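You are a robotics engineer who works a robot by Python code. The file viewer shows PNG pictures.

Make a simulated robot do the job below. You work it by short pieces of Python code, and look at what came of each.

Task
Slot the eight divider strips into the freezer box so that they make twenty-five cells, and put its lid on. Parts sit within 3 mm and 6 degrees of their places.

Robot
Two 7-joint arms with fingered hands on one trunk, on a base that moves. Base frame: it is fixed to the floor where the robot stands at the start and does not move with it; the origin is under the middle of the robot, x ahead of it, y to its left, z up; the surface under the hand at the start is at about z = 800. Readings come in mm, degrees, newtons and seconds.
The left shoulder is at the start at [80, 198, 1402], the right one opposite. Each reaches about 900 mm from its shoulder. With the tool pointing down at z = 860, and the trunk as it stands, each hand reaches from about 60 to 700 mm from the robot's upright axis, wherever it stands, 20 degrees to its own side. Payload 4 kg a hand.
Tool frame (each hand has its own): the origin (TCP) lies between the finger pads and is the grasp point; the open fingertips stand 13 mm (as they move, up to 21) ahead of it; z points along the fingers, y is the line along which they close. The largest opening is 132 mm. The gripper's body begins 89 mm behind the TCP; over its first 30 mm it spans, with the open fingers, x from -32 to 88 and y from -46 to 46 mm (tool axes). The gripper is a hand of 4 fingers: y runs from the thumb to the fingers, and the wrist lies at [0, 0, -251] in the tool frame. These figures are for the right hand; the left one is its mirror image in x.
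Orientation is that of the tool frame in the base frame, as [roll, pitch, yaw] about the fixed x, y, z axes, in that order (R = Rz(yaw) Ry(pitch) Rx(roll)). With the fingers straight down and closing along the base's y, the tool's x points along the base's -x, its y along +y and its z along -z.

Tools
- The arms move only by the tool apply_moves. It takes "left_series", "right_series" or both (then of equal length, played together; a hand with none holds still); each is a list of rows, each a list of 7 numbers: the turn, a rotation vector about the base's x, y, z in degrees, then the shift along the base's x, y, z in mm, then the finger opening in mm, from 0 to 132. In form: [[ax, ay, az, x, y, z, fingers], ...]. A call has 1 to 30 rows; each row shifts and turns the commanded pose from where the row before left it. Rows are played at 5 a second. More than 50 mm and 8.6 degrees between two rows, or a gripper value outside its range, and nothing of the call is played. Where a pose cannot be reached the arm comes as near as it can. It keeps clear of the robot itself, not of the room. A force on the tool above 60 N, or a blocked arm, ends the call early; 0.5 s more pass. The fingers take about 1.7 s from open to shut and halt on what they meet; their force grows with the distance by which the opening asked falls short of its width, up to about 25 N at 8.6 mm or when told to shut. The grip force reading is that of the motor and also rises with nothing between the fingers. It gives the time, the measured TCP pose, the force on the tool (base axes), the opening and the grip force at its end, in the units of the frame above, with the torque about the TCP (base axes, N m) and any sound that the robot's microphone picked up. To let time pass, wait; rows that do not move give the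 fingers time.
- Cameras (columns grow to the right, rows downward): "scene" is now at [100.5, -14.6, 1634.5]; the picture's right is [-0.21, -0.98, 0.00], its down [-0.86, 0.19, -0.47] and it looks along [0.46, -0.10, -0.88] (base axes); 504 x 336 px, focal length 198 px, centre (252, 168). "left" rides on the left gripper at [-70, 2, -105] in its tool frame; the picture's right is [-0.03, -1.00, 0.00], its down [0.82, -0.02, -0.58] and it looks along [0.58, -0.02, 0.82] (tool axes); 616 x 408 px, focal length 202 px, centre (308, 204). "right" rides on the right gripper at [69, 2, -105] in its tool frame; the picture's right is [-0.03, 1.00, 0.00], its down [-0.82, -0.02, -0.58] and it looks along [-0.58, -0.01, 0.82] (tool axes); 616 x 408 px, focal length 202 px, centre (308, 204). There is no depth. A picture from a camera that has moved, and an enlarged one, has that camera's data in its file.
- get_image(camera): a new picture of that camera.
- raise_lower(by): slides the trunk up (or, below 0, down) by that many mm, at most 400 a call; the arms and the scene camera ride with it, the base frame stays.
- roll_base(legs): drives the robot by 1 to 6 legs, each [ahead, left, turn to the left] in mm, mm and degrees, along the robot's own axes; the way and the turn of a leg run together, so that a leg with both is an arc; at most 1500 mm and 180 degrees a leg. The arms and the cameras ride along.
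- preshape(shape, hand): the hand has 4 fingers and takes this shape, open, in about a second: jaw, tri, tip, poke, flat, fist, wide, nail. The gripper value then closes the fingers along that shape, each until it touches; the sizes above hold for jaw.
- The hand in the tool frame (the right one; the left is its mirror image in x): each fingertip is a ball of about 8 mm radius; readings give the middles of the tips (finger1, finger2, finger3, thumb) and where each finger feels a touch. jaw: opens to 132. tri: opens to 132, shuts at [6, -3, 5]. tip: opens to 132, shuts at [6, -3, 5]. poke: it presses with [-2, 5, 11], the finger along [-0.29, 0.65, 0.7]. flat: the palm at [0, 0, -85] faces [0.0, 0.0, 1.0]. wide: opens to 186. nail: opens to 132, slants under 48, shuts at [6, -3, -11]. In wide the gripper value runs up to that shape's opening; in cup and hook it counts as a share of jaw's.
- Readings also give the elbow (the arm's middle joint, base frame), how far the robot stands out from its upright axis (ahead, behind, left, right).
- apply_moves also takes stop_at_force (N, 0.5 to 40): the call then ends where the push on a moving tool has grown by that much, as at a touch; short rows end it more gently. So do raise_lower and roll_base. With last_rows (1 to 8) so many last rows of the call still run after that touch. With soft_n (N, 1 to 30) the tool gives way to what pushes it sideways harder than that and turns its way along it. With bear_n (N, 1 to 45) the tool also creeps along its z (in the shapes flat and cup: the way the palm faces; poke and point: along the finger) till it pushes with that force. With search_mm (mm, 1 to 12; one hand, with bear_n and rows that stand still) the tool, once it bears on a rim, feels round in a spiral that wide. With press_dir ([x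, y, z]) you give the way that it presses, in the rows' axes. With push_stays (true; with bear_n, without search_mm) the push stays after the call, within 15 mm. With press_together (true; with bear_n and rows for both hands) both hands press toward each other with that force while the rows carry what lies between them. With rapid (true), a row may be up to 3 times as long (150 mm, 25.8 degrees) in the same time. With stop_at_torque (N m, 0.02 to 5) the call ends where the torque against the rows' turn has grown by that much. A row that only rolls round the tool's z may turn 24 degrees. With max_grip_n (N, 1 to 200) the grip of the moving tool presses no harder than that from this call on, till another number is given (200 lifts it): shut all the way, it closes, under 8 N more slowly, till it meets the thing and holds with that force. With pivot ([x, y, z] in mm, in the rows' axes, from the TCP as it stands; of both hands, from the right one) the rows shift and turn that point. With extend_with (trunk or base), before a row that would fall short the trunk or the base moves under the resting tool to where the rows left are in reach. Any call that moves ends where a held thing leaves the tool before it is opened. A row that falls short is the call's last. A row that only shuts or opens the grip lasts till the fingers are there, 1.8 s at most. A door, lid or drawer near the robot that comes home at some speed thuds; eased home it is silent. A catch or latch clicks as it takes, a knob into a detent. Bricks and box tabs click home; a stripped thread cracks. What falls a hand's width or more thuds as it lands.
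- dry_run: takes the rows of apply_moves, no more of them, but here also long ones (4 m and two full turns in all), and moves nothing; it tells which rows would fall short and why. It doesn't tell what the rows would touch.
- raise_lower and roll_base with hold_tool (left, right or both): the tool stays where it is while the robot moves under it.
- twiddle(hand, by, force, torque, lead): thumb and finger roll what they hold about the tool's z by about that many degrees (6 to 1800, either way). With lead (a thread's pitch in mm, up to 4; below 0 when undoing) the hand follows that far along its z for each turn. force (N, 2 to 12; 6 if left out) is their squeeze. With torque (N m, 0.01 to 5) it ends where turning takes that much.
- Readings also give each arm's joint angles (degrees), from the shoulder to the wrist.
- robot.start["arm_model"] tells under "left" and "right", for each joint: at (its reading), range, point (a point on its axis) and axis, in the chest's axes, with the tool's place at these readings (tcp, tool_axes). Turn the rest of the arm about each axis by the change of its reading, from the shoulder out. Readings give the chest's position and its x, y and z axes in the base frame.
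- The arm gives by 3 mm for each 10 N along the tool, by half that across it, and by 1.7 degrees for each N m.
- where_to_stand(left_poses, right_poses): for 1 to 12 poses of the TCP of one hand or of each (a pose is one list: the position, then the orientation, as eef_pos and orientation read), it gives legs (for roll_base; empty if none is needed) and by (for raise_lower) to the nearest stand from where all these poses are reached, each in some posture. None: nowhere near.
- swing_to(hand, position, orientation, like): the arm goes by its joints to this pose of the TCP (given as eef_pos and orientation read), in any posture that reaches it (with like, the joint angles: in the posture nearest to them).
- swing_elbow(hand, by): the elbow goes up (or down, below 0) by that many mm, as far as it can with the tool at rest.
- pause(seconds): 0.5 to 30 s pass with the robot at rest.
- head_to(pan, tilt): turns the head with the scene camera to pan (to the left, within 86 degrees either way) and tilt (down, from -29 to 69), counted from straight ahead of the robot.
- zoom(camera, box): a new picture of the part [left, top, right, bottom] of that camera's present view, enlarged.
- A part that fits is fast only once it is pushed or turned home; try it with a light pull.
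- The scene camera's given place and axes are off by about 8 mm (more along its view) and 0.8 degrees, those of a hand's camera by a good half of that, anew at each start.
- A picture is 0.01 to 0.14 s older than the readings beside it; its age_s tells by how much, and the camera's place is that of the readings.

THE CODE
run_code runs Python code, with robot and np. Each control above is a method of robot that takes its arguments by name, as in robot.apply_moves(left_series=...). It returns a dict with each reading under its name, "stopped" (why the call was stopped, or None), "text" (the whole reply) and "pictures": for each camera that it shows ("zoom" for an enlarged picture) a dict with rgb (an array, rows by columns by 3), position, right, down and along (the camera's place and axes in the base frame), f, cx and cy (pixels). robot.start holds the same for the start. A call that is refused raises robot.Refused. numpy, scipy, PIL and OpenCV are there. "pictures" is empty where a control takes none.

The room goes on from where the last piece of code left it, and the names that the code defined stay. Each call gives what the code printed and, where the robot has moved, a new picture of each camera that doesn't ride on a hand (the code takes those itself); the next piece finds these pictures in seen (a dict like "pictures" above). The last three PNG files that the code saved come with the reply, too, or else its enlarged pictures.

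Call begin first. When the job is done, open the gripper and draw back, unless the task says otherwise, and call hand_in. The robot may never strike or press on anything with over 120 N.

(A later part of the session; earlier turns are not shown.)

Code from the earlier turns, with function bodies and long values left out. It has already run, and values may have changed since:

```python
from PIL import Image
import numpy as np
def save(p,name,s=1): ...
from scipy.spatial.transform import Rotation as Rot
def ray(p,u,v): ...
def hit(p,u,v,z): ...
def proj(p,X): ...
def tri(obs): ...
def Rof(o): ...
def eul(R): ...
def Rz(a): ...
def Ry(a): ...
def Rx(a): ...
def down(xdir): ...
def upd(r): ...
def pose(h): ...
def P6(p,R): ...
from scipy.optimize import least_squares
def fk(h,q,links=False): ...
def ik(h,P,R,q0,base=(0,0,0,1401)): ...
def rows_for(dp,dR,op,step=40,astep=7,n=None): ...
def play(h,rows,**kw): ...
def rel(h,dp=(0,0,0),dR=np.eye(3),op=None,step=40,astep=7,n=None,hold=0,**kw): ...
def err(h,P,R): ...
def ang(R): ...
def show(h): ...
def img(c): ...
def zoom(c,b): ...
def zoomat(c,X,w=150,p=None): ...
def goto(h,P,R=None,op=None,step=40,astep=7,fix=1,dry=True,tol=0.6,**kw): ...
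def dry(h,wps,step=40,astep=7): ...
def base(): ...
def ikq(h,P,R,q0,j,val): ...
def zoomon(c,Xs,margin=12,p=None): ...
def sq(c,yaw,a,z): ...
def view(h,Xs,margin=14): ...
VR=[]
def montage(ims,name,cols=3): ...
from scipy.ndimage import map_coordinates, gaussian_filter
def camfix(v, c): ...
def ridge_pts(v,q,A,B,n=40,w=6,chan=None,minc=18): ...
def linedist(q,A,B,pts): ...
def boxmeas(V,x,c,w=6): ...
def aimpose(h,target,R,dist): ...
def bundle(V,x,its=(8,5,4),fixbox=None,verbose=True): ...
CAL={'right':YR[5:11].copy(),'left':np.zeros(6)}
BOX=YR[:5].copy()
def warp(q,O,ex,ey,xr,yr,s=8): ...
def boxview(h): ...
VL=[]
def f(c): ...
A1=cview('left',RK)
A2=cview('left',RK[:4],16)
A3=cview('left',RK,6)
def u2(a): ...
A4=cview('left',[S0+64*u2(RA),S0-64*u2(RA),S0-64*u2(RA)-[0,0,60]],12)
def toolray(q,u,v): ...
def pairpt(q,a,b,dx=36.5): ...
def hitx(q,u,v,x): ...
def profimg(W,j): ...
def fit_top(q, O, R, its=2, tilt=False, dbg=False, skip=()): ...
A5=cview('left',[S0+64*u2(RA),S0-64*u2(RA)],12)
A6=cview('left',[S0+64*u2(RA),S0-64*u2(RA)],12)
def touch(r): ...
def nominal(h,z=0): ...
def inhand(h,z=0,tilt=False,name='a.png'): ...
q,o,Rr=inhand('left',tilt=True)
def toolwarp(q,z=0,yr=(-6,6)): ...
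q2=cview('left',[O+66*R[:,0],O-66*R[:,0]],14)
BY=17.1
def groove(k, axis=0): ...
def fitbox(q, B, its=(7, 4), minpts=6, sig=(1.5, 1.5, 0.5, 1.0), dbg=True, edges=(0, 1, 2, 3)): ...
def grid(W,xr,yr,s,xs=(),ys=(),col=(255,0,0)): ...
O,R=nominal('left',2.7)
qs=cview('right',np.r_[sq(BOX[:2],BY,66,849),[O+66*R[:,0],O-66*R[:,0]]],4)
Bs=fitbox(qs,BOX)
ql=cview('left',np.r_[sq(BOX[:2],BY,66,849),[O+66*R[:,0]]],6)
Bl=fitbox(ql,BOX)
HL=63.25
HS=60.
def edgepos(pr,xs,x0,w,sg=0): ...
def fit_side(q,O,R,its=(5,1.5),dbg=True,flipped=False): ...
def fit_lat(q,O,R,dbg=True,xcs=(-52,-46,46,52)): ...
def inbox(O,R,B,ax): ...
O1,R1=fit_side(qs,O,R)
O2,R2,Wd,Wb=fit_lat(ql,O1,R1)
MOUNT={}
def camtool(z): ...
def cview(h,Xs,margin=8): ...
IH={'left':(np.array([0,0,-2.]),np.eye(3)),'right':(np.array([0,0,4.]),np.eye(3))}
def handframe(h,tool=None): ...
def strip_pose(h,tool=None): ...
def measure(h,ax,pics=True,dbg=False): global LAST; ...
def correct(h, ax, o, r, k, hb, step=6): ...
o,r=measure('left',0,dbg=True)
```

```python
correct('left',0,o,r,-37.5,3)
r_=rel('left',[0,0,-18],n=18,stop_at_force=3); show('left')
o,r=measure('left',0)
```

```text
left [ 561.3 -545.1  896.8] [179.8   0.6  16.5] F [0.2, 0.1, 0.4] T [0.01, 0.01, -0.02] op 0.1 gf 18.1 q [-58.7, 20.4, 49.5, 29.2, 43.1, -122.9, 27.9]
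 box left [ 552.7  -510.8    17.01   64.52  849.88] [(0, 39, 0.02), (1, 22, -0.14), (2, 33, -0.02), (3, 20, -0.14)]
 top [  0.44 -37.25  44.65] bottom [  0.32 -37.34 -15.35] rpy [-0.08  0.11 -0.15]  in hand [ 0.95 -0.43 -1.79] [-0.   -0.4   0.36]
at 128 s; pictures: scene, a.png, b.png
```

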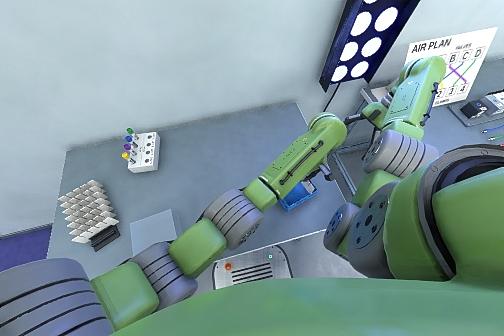

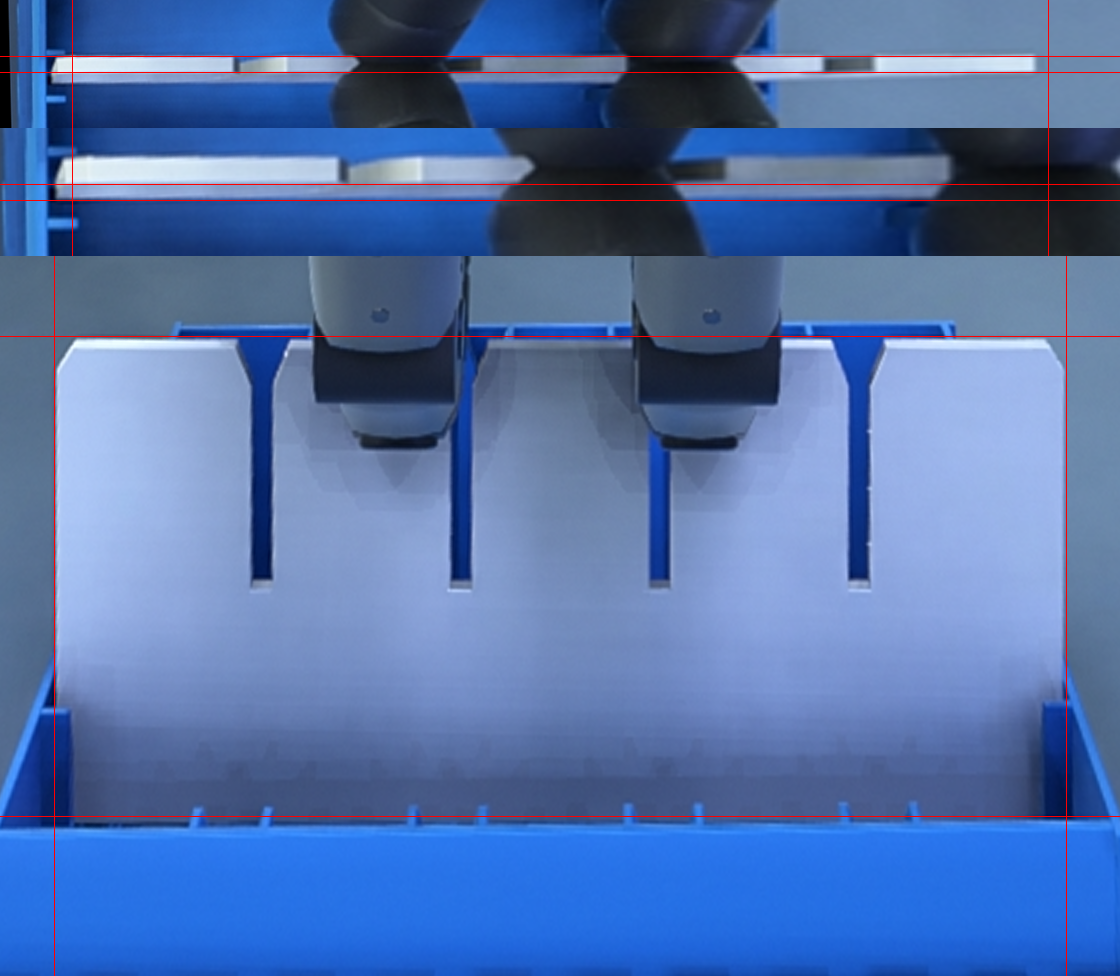

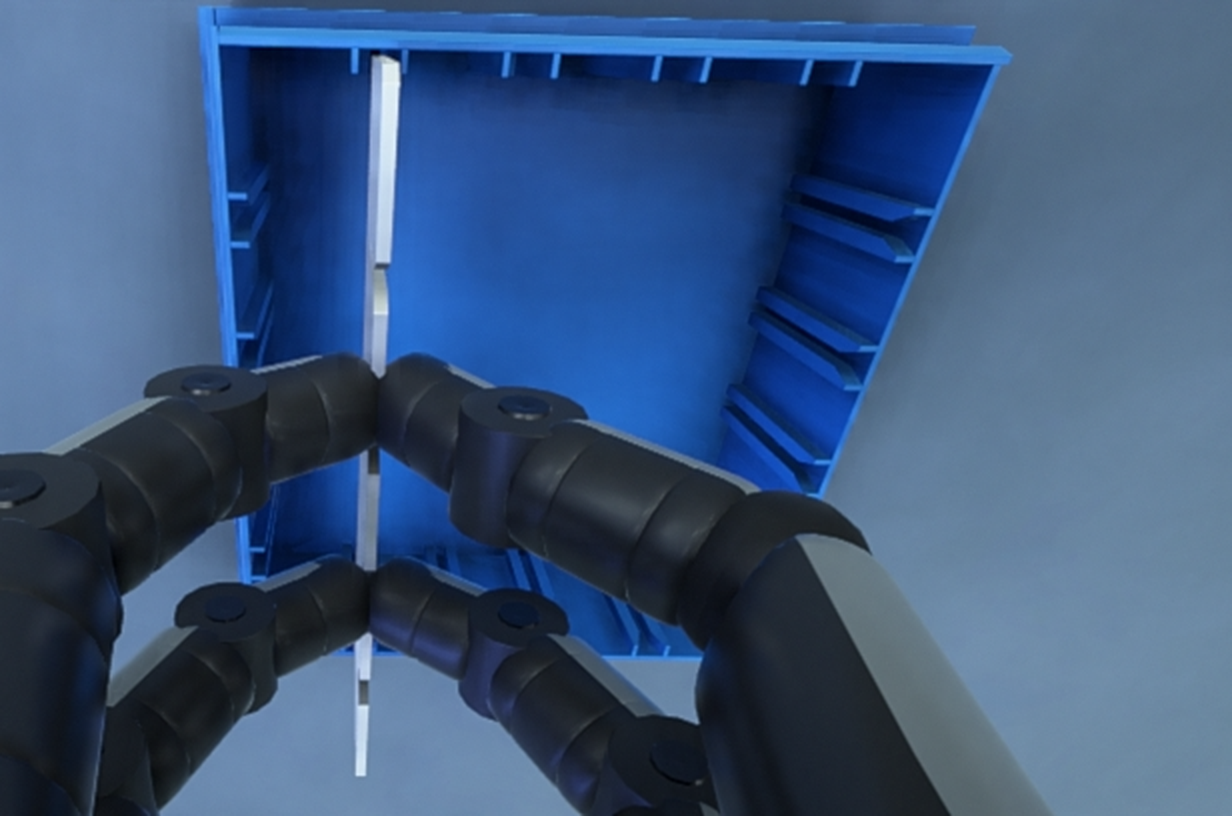

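```python
r_=rel('left',[0,0,-36],n=30,stop_at_force=3); show('left'); print(touch(r_))
qs=cview('right',np.r_[sq(BOX[:2],BY,66,800),sq(BOX[:2],BY,66,870)],4); save(qs,'a.png',2)
```

```text
STOPPED: stopped in row 29 (left hand): the force on the tool changed by as much as was asked; the commanded pose now lies on the row's line, as far along as the tool got
left [ 561.7 -545.3  866.5] [179.8   0.6  16.5] F [0.3, -0.3, -0.2] T [0.0, -0.06, -0.02] op 0.6 gf 17.5 q [-58.7, 21.2, 44.8, 29.5, 39.8, -117.2, 24.7]
['left_touch: [[-18.4, 1.0, 3.7], [18.0, 1.2, 3.6], [18.9, -0.1, 4.7], [-18.1, -0.9, 3.2]]']
at 134 s; pictures: scene, a.png
```

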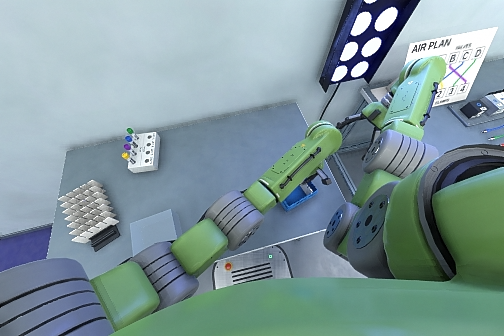

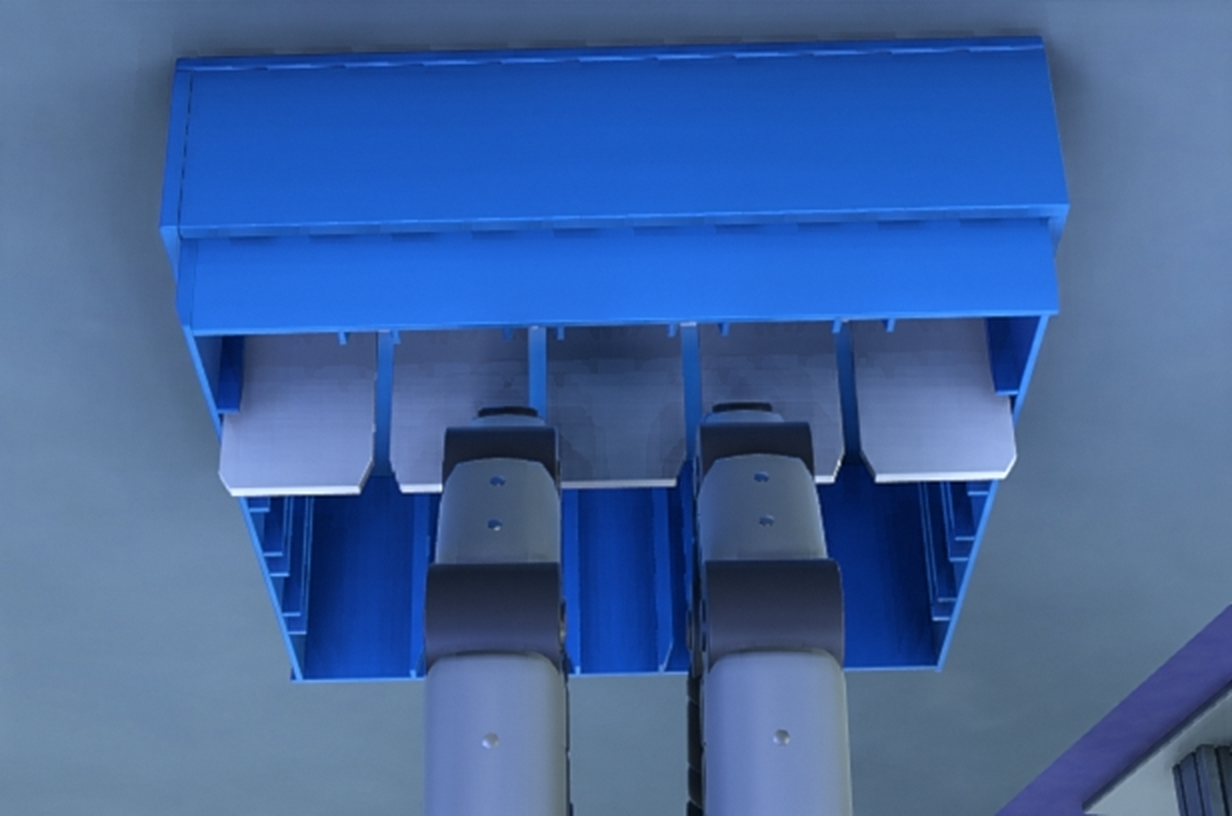

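```python
rel('left',op=9,hold=3); rel('left',[0,0,24],n=6); rel('left',[0,0,50],n=3)
qs=cview('right',np.r_[sq(BOX[:2],BY,66,800),sq(BOX[:2],BY,66,870)],4); save(qs,'c.png',1.5)
S0f=np.array([512.8,197.7,865.3]); RAf=115.12; PITCH=29.55
def to_rack(k):
    S=S0f+k*PITCH*u2(RAf-90)
    goto('left',[620,-300,975],down(45),fix=0)
    goto('left',[675,-20,985],down(90),fix=0)
    goto('left',S+[15,0,100],down(RAf),fix=0)
    goto('left',S+[0,0,24],down(RAf),fix=0)
    return S
def align_rack(S,dz,dy=0.3,dx=0.):
    q=cview('left',[S+66*u2(RAf),S-66*u2(RAf)],12); O,R=fit_top(q,S,Rz(RAf),3,dbg=True)
    P,Rt=q['tool']; Rd=down(eul(R)[2]); t=Rt.T@(O-P); print(' strip',O,eul(R)[2],'in tool',t,'ang',ang(Rd@Rt.T))
    rel('left',O-Rd@np.array([dx,dy,dz])-P,Rd@Rt.T,step=5,hold=2); return O,q
def pick(k,S,grip=12,last=False):
    O,q=align_rack(S,17); O,q=align_rack(O,8)
    r=rel('left',[0,0,-11 if not last else -13],n=26,stop_at_force=1.8); print(touch(r))
    q=cview('left',[S+66*u2(RAf),S-66*u2(RAf)],12); O,R=fit_top(q,O,Rz(RAf),3,dbg=True); P,Rt=q['tool']; t=Rt.T@(O-P); print(' before grip',t); save(q,'a.png',1.5)
    if t[2]>1.3: print('too shallow'); return None
    r=rel('left',op=0,hold=4,max_grip_n=grip); show('left'); print(touch(r))
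    r=rel('left',[0,0,24],n=12,stop_at_force=8); r=rel('left',[0,0,56],n=4,hold=2); show('left'); print(touch(r))
    O,R=nominal('left'); q2=cview('left',[O+66*R[:,0],O-66*R[:,0]],14); save(q2,'a.png',1.5)
    out=[]
    for qq in (q,q2): out.append(grid(toolwarp(qq),(-70,70),(-6,6),8,(-61,61),()))
    Image.fromarray(np.vstack(out)).save('b.png'); IH['left']=(np.array([0,0,-2.]),np.eye(3))
    return True
S=to_rack(1); pick(1,S)
```

```text
res [ 0.02  0.05  0.08 -0.22 -0.   -0.23  0.05  0.08  0.  ] [-0.01 -0.01 -0.    0.07 -0.05]
 strip [541.42 211.45 865.14] 115.07702816536502 in tool [ 1.5   3.09 23.08] ang 0.21743674799081586
res [-0.15  0.07  0.04 -0.07  0.37 -0.28 -0.06  0.16 -0.  ] [0. 0. 0. 0. 0.]
 strip [541.27 211.32 866.72] 115.04838027560865 in tool [-0.5  -0.01 16.69] ang 0.08719975420468488
[]
res [-0.05  0.18  0.04 -0.18 -0.03 -0.05  0.05  0.04  0.  ] [0. 0. 0. 0. 0.]
 before grip [0.29 0.84 0.7 ]
left [540.7 211.2 866.9] [179.9   0.  115.2] F [-0.4, 0.7, 0.3] T [-0.04, -0.05, 0.01] op 0.0 gf 11.9 q [49.4, -22.6, 71.3, 55.7, 48.2, -131.6, 23.9]
['left_touch: [[-18.0, 0.8, 3.9], [17.6, 1.2, 4.0], [17.9, -1.1, 5.2], [-18.1, -0.3, 3.8]]']
left [541.4 212.8 945.7] [179.9   0.  115.2] F [-0.6, 0.1, 0.5] T [0.01, -0.01, 0.0] op 0.0 gf 12.2 q [49.5, -25.5, 87.4, 49.1, 57.1, -143.8, 32.7]
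['left_touch: [[-18.2, 0.6, 5.2], [17.8, 1.2, 4.5], [17.6, -0.9, 4.8], [-17.9, -0.3, 4.1]]']
at 158 s; pictures: scene, c.png, a.png, b.png
```

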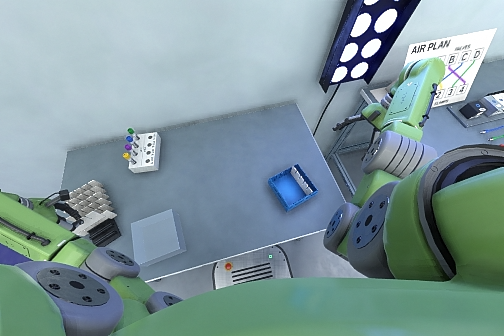

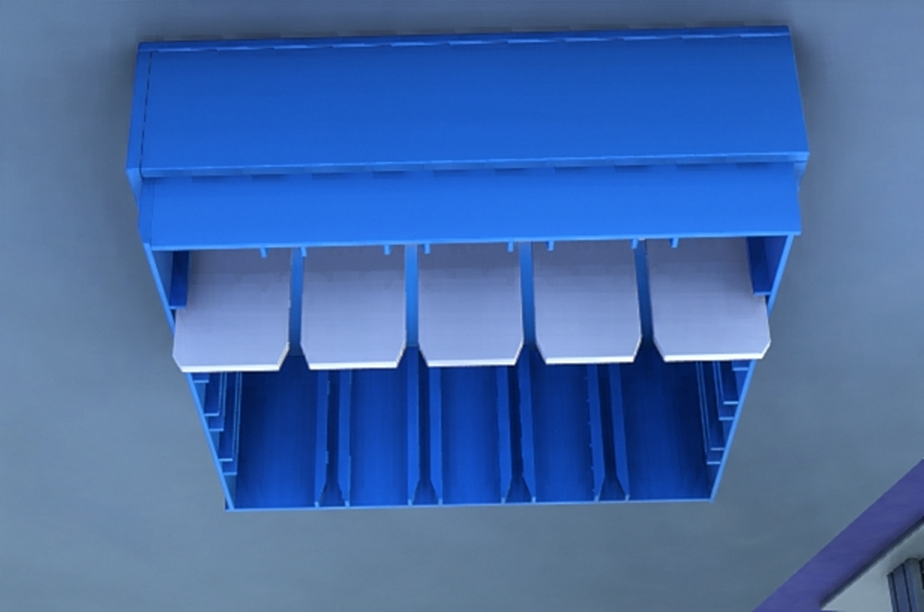

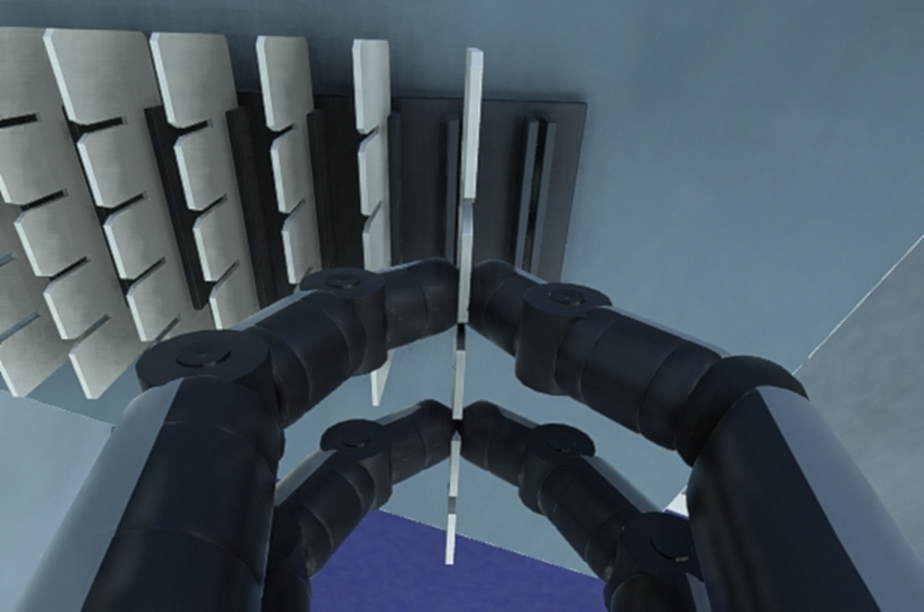

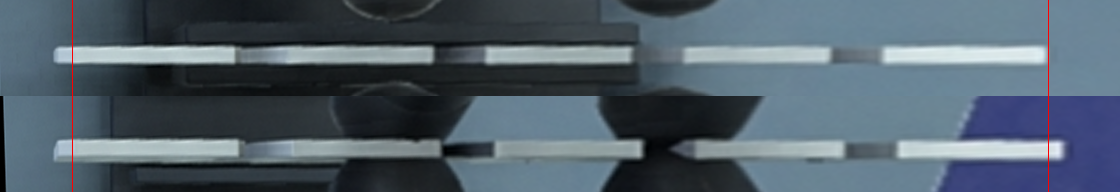

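```python
IH['left']=(np.array([0,0,1.]),np.eye(3))
def to_box_left(k):
    P,_=pose('left')
    goto('left',[P[0],P[1],985] if P[0]>600 else [590,190,985],down(115),fix=0)
    goto('left',[675,-20,985],down(90),fix=0)
    goto('left',[620,-300,975],down(40),fix=0)
    goto('left',groove(k)+[0,0,945],down(BY),fix=0)
    goto('left',groove(k)+[0,0,925],down(BY),fix=0)
to_box_left(-12.5)
o,r=measure('left',0); correct('left',0,o,r,-12.5,8); o,r=measure('left',0,dbg=True); show('left')
```

```text
box left [ 552.65 -509.55   17.03   64.52  849.77] [(0, 40, -0.12), (1, 37, -0.06), (2, 35, -0.03), (3, 27, 0.25)]
 top [  1.04 -13.85  76.52] bottom [  1.32 -13.69  16.52] rpy [ 0.15 -0.26 -0.24]  in hand [-0.03 -0.87  1.5 ] [ 0.   -0.4  -0.14]
 box right [ 550.31 -509.58   17.3    64.52  850.14] [(1, 21, 0.01), (2, 56, -0.0), (3, 22, -0.04)]
 box left [ 553.1  -511.15   17.07   64.52  849.83] [(0, 38, -0.02), (1, 31, -0.17), (2, 37, -0.01), (3, 8, 0.41)]
 side res 24 [-0.7  0.6 -0.7  0.7 -0.7  0.7 -0.7  0.7 -0.7  0.8 -0.7  0.9 -0.8  0.9 -0.   0.1 -0.   0.1 -0.  -0.  -0.1 -0.1  0.1  0.1]
 top [ -0.02 -13.3   68.68] bottom [  0.31 -13.17   8.68] rpy [ 0.12 -0.32 -0.24]  in hand [ 0.   -1.    2.33] [ 0.   -0.39 -0.14]
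left [ 554.4 -521.6  915.2] [-179.9    0.1   17.1] F [0.6, -0.1, -0.1] T [-0.02, -0.02, -0.03] op 0.0 gf 12.3 q [-58.2, 12.5, 58.9, 31.9, 46.9, -129.8, 32.2]
at 166 s; pictures: scene, a.png, b.png
```

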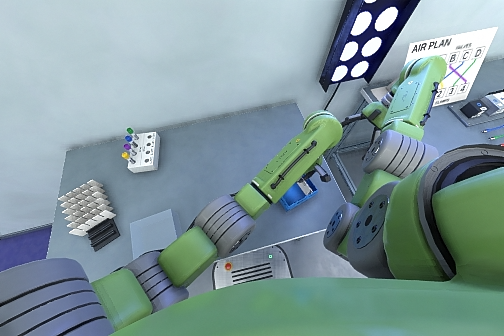

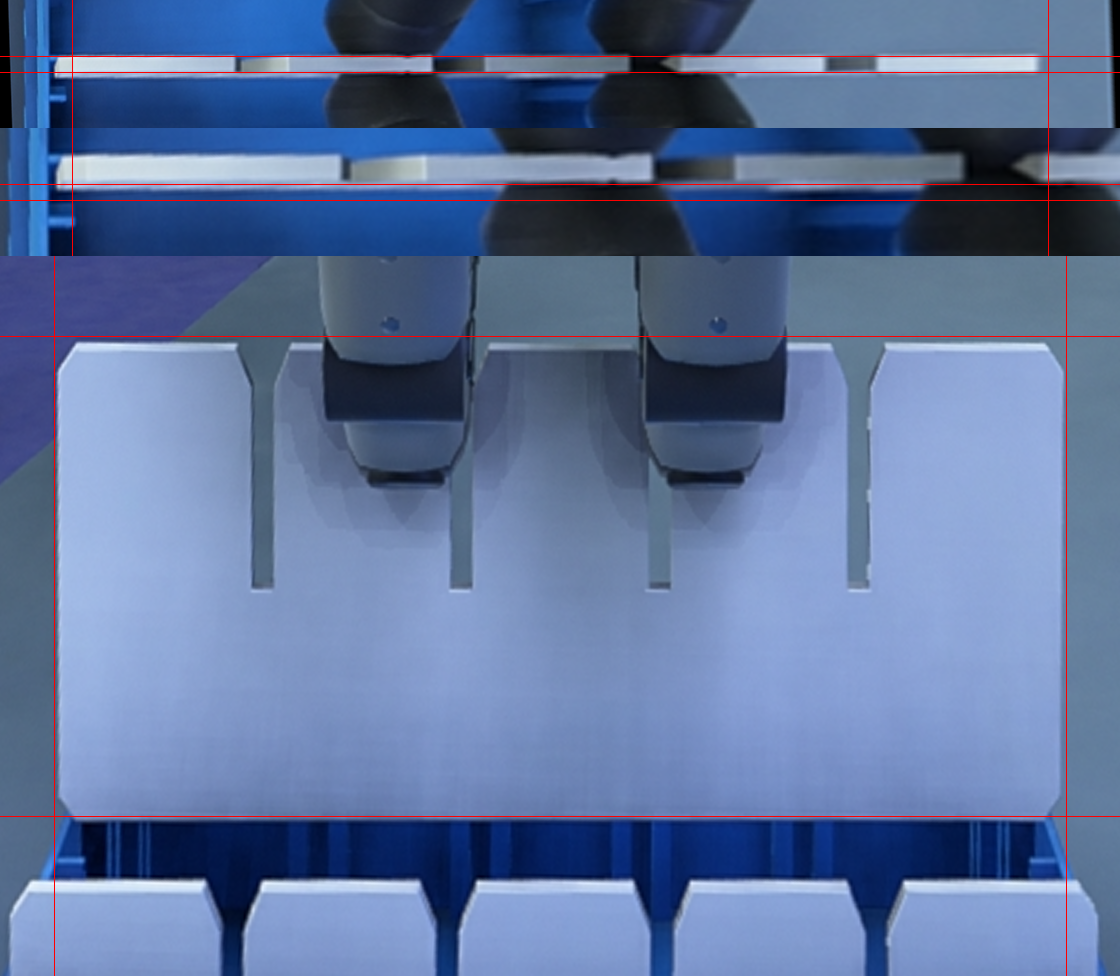

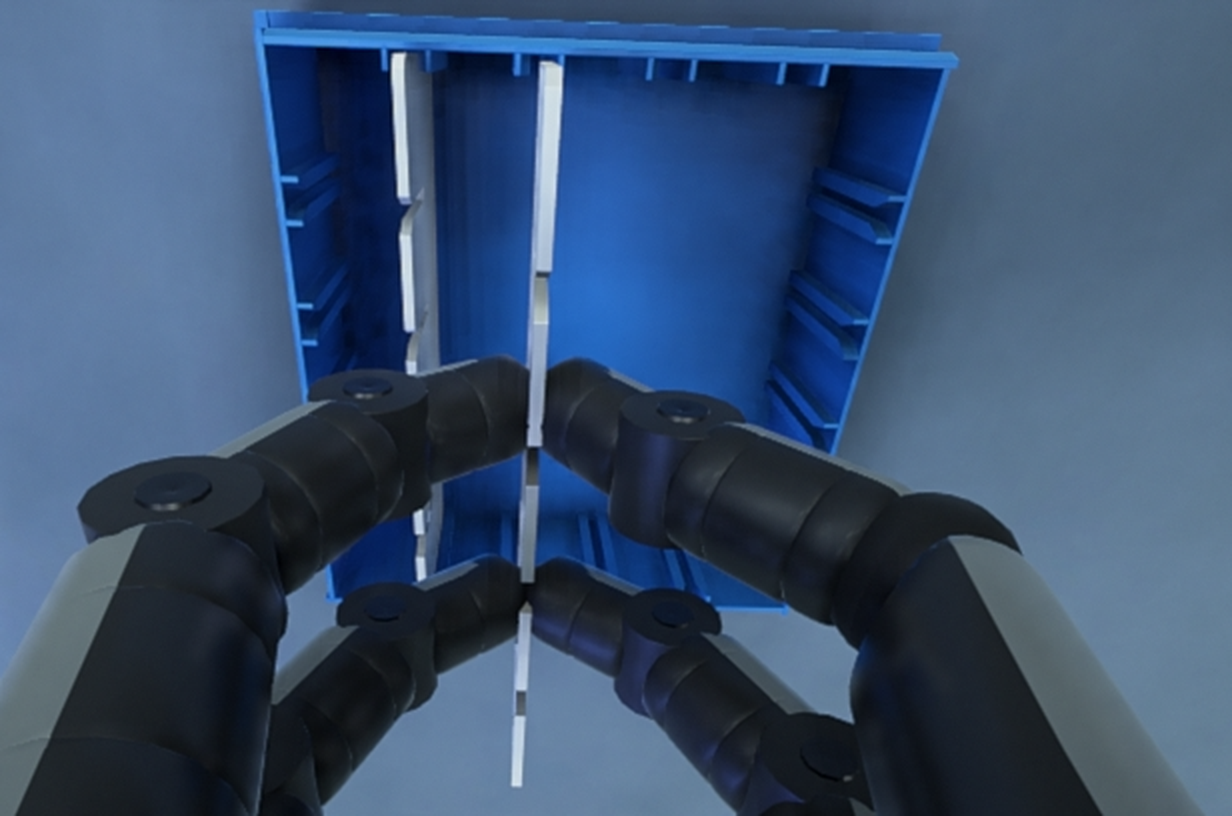

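```python
def bottom_lat(q,O,R):
    Ob=O-HS*R[:,2]; Wb=warp(q,Ob,R[:,0],R[:,1],(-70,70),(-8,8),8).astype(float)
    ys=8-(np.arange(Wb.shape[0])+.5)/8; xs=np.arange(Wb.shape[1])/8-70+1/16
    cam=R.T@(np.array(q['position'])-Ob); m=cam[2]/(cam[2]-HS); yt=cam[1]*(1-m)
    pr=Wb[:,abs(xs+50)<4,0].mean(1); j=np.argmin(abs(ys-yt)); th=.5*pr[j]
    a=j
    while a>0 and pr[a]>th*.9: a-=1
    b=j
    while b<len(pr)-1 and pr[b]>th*.9: b+=1
    ymax,ymin=ys[a]-.12,ys[b]+.12
    el,eh=(yt-m)-ymin,ymax-(yt+m)
    if max(el,eh)<.3: yb=yt+np.clip(-yt,-(m-1),m-1)
    elif el>eh: yb=ymin+1
    else: yb=ymax-1
    return yb,(round(el,2),round(eh,2))
def measure(h,ax,pics=True,dbg=False):
    ob='right' if h=='left' else 'left'
    O,R=strip_pose(h); rim=sq(BOX[:2],BOX[2],66,849)
    qs=cview(ob,np.r_[rim,[O+66*R[:,0],O-66*R[:,0]]],4); Bs=fitbox(qs,BOX,dbg=dbg)
    ql=cview(h,np.r_[rim,[O+66*R[:,0]]],6); Bl=fitbox(ql,BOX,dbg=True)
    O,R=strip_pose(h,ql['tool'])
    ol,rl=inbox(O,R,Bl,ax); Rs=Rz(Bs[2]+ax)
    O1,R1=fit_side(qs,np.array([Bs[0],Bs[1],Bs[4]])+Rs@ol,Rs@rl,dbg=dbg); os_,rs=inbox(O1,R1,Bs,ax)
    Rb=Rz(Bl[2]+ax); e=eul(rl); e[1]=eul(rs)[1]
    Ol=np.array([Bl[0],Bl[1],Bl[4]])+Rb@np.array([os_[0],ol[1],ol[2]*.5+os_[2]*.5]); Rl=Rb@Rof(e)
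    O2,R2,Wd,Wb=fit_lat(ql,Ol,Rl); yb,info=bottom_lat(ql,O2,R2); R2=R2@Rx(np.degrees(yb/HS))
    O2,R2,Wd,Wb=fit_lat(ql,O2,R2); o,r=inbox(O2,R2,Bl,ax)
    P,Rh=handframe(h,ql['tool']); IH[h]=(Rh.T@(O2-P),Rh.T@R2)
    print(' top',o,'bottom',o-HS*r[:,2],'rpy',eul(r),' in hand',IH[h][0],eul(IH[h][1]),'yb',round(yb,2),info)
    if pics:
        W=warp(qs,O1,R1[:,0],R1[:,2],(-70,70),(-80,10),8); W=grid(W,(-70,70),(-80,10),8,(-HL,HL),(0,-HS))
        Image.fromarray(np.vstack([Wd,W])).save('a.png'); save(ql,'b.png',1.5)
    global LAST; LAST=dict(qs=qs,ql=ql,Bs=Bs,Bl=Bl)
    return o,r
o,r=measure('left',0); correct('left',0,o,r,-12.5,7); o,r=measure('left',0,dbg=True); show('left')
```

```text
box left [ 553.2  -511.17   17.02   64.52  849.83] [(0, 38, -0.0), (1, 32, -0.22), (2, 37, -0.01), (3, 9, 0.24)]
 top [  0.05 -13.25  68.46] bottom [  0.29 -11.81   8.47] rpy [ 1.37 -0.22 -0.18]  in hand [ 0.15 -1.    2.11] [ 1.25 -0.29 -0.14] yb 1.31 (np.float64(1.11), np.float64(0.12))
 box right [ 550.26 -509.71   17.29   64.52  850.07] [(1, 20, 0.02), (2, 53, -0.0), (3, 20, -0.03)]
 box left [ 552.43 -509.32   16.99   64.52  848.34] [(0, 37, -0.02), (1, 31, -0.05), (2, 36, -0.02), (3, 7, 0.3)]
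 side res 24 [-0.2  0.2 -0.2  0.2 -0.2  0.2 -0.2  0.2 -0.2  0.2 -0.2  0.2 -0.2  0.2  0.   0.   0.  -0.  -0.  -0.  -0.  -0.  -0.   0.1]
 top [ -0.07 -12.06  67.33] bottom [ -0.29 -12.1    7.33] rpy [-0.04  0.2   0.44]  in hand [ 0.18 -0.93  1.75] [ 1.3  -0.24 -0.06] yb 0.06 (np.float64(1.03), np.float64(0.2))
left [ 554.6 -520.4  914.5] [178.5   0.4  17.4] F [0.1, 0.1, -0.3] T [0.01, 0.0, 0.03] op 0.0 gf 12.1 q [-57.8, 10.4, 59.8, 33.7, 46.9, -128.7, 31.8]
at 167 s; pictures: scene, a.png, b.png
```

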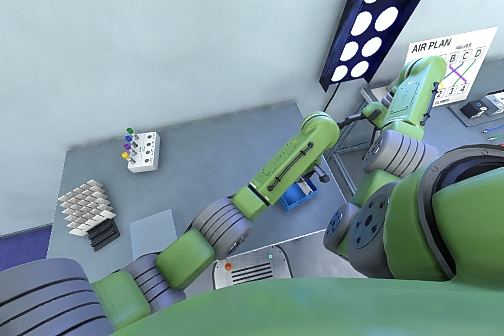

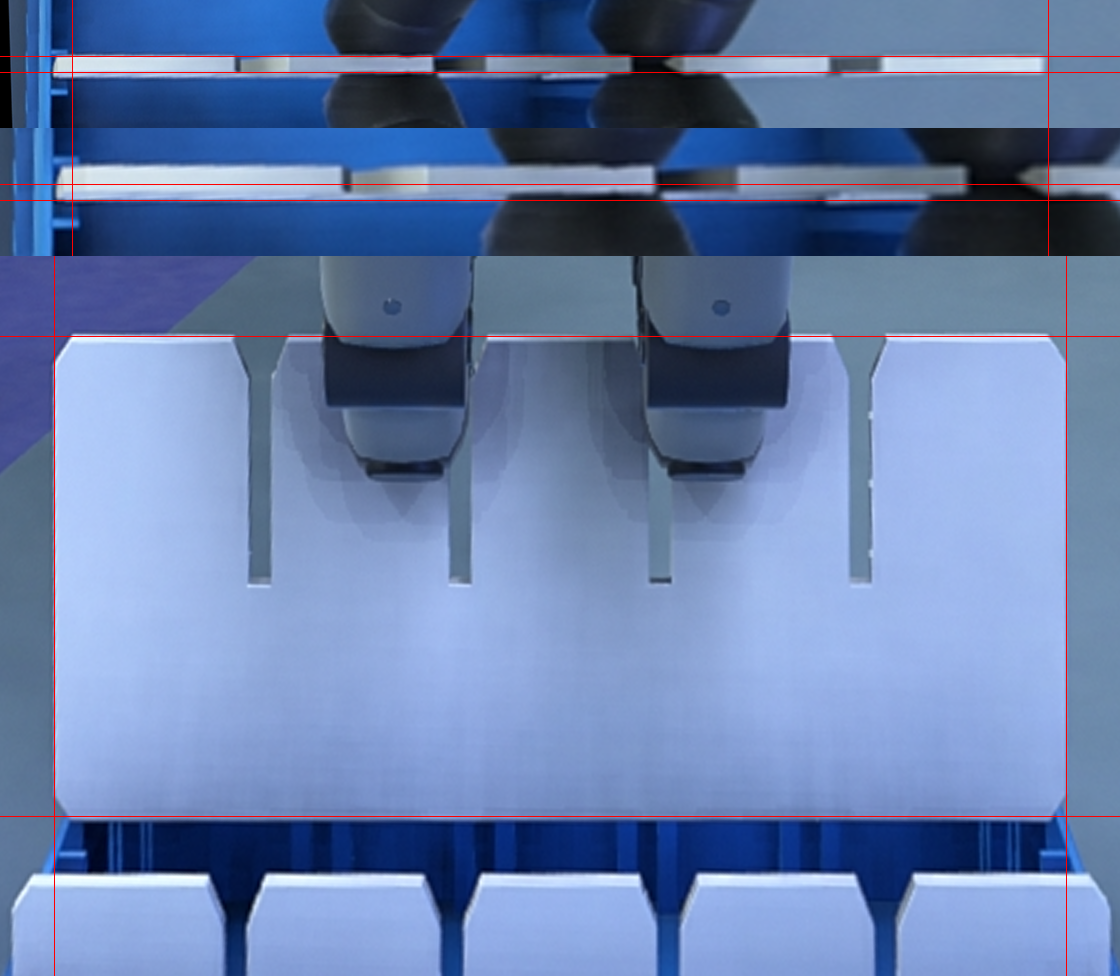

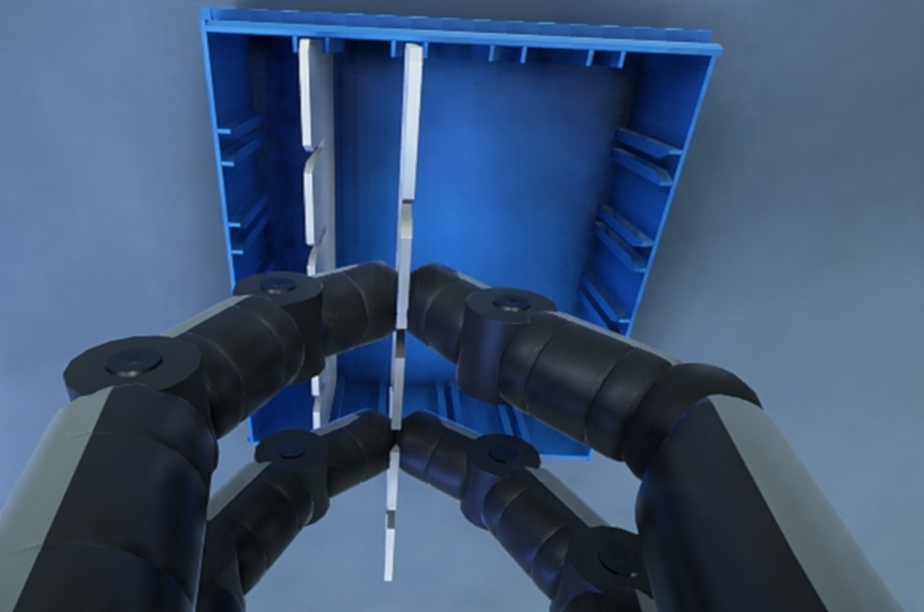

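```python
correct('left',0,o,r,-12.5,5)
r_=rel('left',[0,0,-22],n=20,stop_at_force=3); show('left')
if not r_['stopped']:
    r_=rel('left',[0,0,-30],n=30,stop_at_force=2.5); show('left'); print(touch(r_))
def sidepic(name='a.png',ob='right',s=1.5):
    qs=cview(ob,np.r_[sq(BOX[:2],BY,66,810),sq(BOX[:2],BY,66,880)],4); save(qs,name,s); return qs
sidepic()
```

```text
left [ 553.8 -521.3  889.5] [178.7   0.4  17.1] F [0.9, 0.5, -1.1] T [0.0, -0.02, 0.02] op 0.0 gf 12.3 q [-57.9, 10.8, 56.0, 34.4, 44.2, -124.4, 28.6]
left [ 553.6 -520.4  861.5] [178.6   0.4  17.1] F [0.1, -0.1, 1.8] T [-0.05, 0.0, 0.0] op 0.0 gf 12.2 q [-57.8, 11.2, 51.8, 34.9, 41.1, -119.1, 25.4]
['left_touch: [[-17.7, 1.0, 3.8], [17.9, 1.8, 4.0], [18.3, -0.3, 4.9], [-18.0, -1.5, 4.3]]']
at 179 s; pictures: scene, a.png
```

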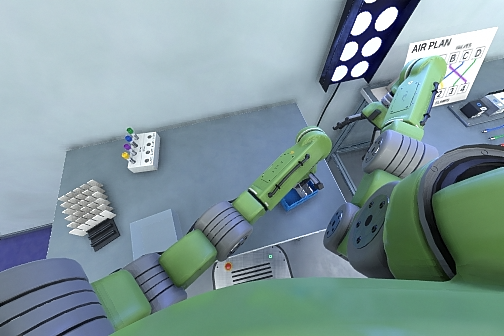

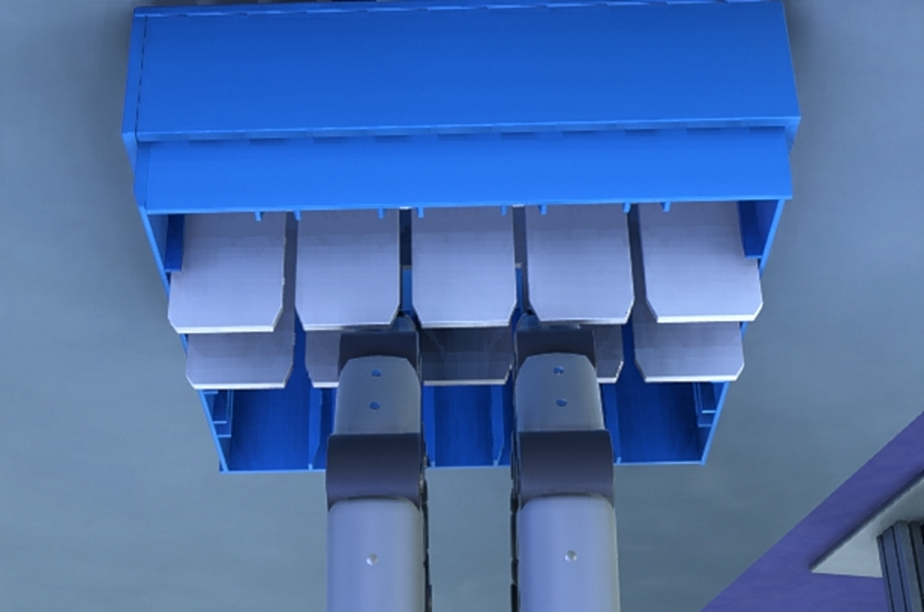

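```python
rel('left',[0,0,4],n=2); r_=rel('left',op=8,hold=3); print(touch(r_)); show('left'); rel('left',[0,0,24],n=6); rel('left',[0,0,50],n=3)
sidepic('c.png')
def pick(k,S,grip=12,last=False):
    O,q=align_rack(S,17); O,q=align_rack(O,8); show('left')
    r=rel('left',[0,0,-9.5 if not last else -13],n=24,stop_at_force=1.8); print(touch(r)); show('left')
    q=cview('left',[S+66*u2(RAf),S-66*u2(RAf)],12); O,R=fit_top(q,O,Rz(RAf),3,dbg=True); P,Rt=q['tool']; t=Rt.T@(O-P); print(' before grip',t); save(q,'a.png',1.5)
    if t[2]>1.8: print('too shallow'); return None
    r=rel('left',op=0,hold=4,max_grip_n=grip); show('left'); print(touch(r))
    r=rel('left',[0,0,24],n=12,stop_at_force=8); r=rel('left',[0,0,56],n=4,hold=2); show('left'); print(touch(r))
    O,R=nominal('left'); q2=cview('left',[O+66*R[:,0],O-66*R[:,0]],14); save(q2,'a.png',1.5)
    out=[]
    for qq in (q,q2): out.append(grid(toolwarp(qq),(-70,70),(-6,6),8,(-61,61),()))
    Image.fromarray(np.vstack(out)).save('b.png'); IH['left']=(np.array([0,0,1.]),np.eye(3))
    return True
S=to_rack(2); pick(2,S)
```

```text
[]
left [ 555.4 -520.   864.3] [178.7   0.5  17.1] F [0.1, -0.3, 1.1] T [0.0, 0.03, -0.03] op 8.4 gf 0.0 q [-57.9, 11.1, 52.4, 34.8, 41.5, -119.8, 25.8]
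res [ 0.09  0.2   0.07 -0.26 -0.16 -0.04 -0.05  0.07  0.  ] [-0.21  0.12  0.14  0.22 -0.26]
 strip [567.78 223.84 864.57] 115.27756339366248 in tool [ 1.86  2.54 22.08] ang 0.40653962864912
res [-0.18  0.1   0.12 -0.06  0.93 -0.17 -0.27  0.12 -0.  ] [-0.   -0.01 -0.01  0.04 -0.03]
 strip [568.63 223.47 866.31] 115.13432394487846 in tool [ 0.67  0.19 16.47] ang 0.42421368274290133
left [570.5 224.8 873.9] [179.9  -0.2 115.5] F [-0.6, 0.8, 0.0] T [0.01, 0.0, -0.04] op 9.3 gf 0.0 q [47.3, -15.1, 69.8, 49.3, 47.4, -130.7, 25.6]
STOPPED: stopped in row 19 (left hand): the force on the tool changed by as much as was asked; the commanded pose now lies on the row's line, as far along as the tool got
['left_touch: [[-17.9, 28.6, -0.3], [17.9, 29.2, 0.2], -, -]']
left [569.9 224.3 866. ] [179.9  -0.2 115.4] F [-0.8, 0.1, 0.2] T [-0.02, -0.02, -0.05] op 9.1 gf 0.0 q [47.3, -15.0, 68.5, 49.6, 46.4, -129.1, 24.6]
res [ 0.07  0.06  0.18 -0.16 -0.05 -0.06 -0.07  0.05  0.  ] [0. 0. 0. 0. 0.]
 before grip [ 1.68 -0.57  0.9 ]
left [570.  224.7 866.1] [-180.    -0.2  115.4] F [-0.5, 0.0, -0.4] T [0.0, 0.02, -0.02] op 0.3 gf 11.9 q [47.3, -14.9, 68.5, 49.5, 46.4, -129.2, 24.6]
['left_touch: [[-17.5, 0.5, 3.8], [18.2, 0.6, 4.3], [18.1, -0.8, 5.4], [-18.0, -0.4, 4.8]]']
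left [570.  224.9 946. ] [179.9  -0.1 115.4] F [0.3, 0.4, -0.4] T [0.03, -0.03, 0.0] op 0.3 gf 11.9 q [47.4, -17.0, 83.9, 42.9, 55.0, -141.5, 33.1]
['left_touch: [[-17.8, 1.1, 4.1], [18.2, 1.2, 3.5], [18.1, -1.3, 4.9], [-18.3, -1.8, 4.8]]']
at 203 s; pictures: scene, c.png, a.png, b.png
```

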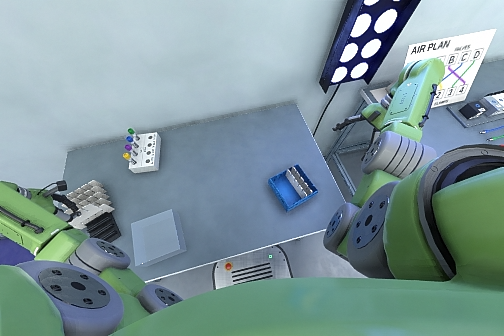

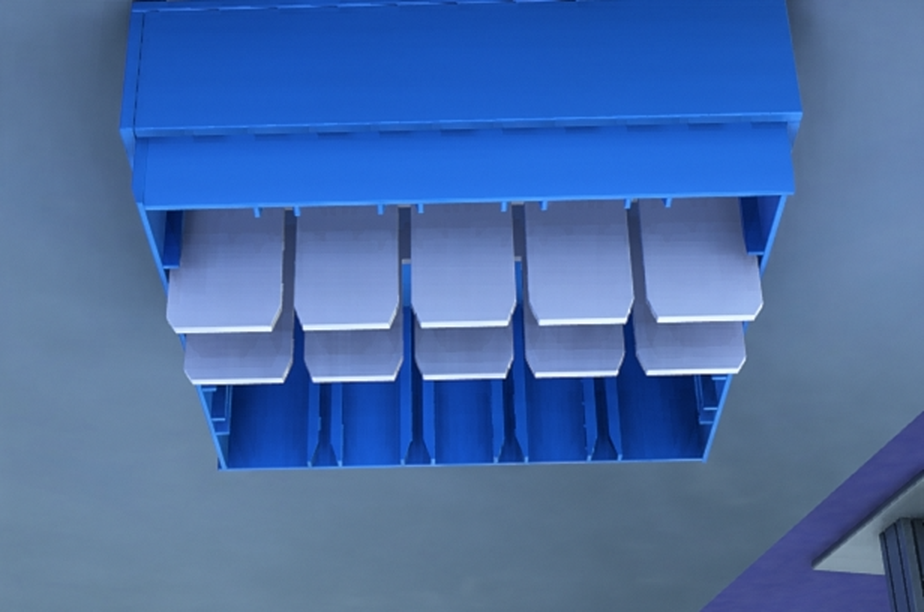

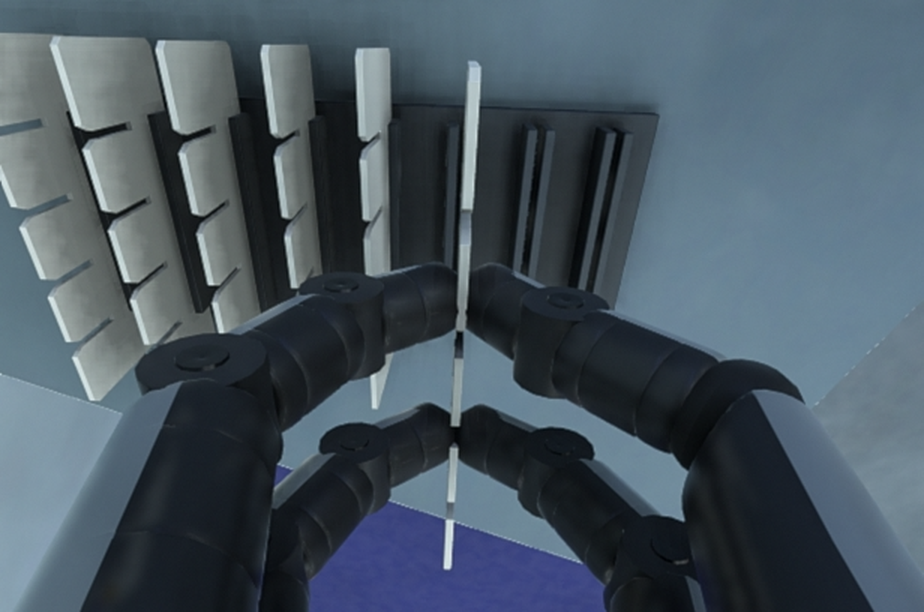

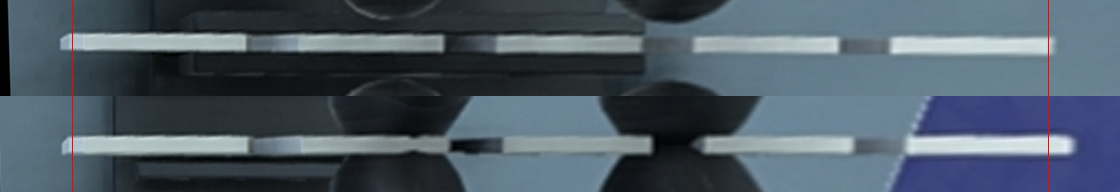

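```python
to_box_left(12.5)
o,r=measure('left',0,dbg=True); correct('left',0,o,r,12.5,7); o,r=measure('left',0,dbg=True); show('left')
```

```text
box right [ 550.16 -509.38   17.2    64.52  850.21] [(1, 34, 0.01), (2, 58, 0.0), (3, 33, 0.0)]
 box left [ 552.84 -509.02   17.14   64.52  849.87] [(0, 37, 0.01), (1, 42, -0.17), (2, 42, -0.01), (3, 19, 0.27)]
 side res 24 [-0.2  0.1 -0.2  0.2 -0.2  0.2 -0.2  0.2 -0.3  0.3 -0.3  0.3 -0.3  0.3  0.1  0.1 -0.1 -0.1  0.1 -0.  -0.  -0.  -0.   0.1]
 top [ 2.4  11.99 76.03] bottom [ 2.28 13.   16.04] rpy [0.96 0.11 0.01]  in hand [ 1.47 -0.25  1.07] [ 1.01 -0.07 -0.01] yb 1.06 (np.float64(1.68), np.float64(0.06))
 box right [ 550.17 -509.53   17.16   64.52  850.1 ] [(1, 22, -0.03), (3, 25, 0.02)]
 box left [ 551.78 -509.67   17.08   64.52  848.33] [(0, 37, -0.0), (1, 40, -0.13), (2, 39, 0.01), (3, 6, 0.25)]
 side res 24 [-0.2  0.1 -0.2  0.1 -0.1  0.1 -0.1  0.1 -0.1  0.2 -0.1  0.2 -0.1  0.2  0.   0.  -0.1  0.1  0.1 -0.1 -0.  -0.  -0.   0.1]
 top [-0.72 12.05 67.08] bottom [-0.43 12.06  7.08] rpy [ 0.01 -0.28 -0.03]  in hand [ 1.29 -0.25  0.94] [ 1.06 -0.26 -0.01] yb 0.06 (np.float64(1.62), np.float64(-0.0))
left [ 546.5 -499.   914.9] [179.   -0.1  17.1] F [0.4, 0.2, -0.4] T [-0.04, 0.0, 0.01] op 0.1 gf 12.2 q [-57.6, 3.3, 65.8, 36.4, 48.3, -131.6, 32.9]
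at 212 s; pictures: scene, a.png, b.png
```

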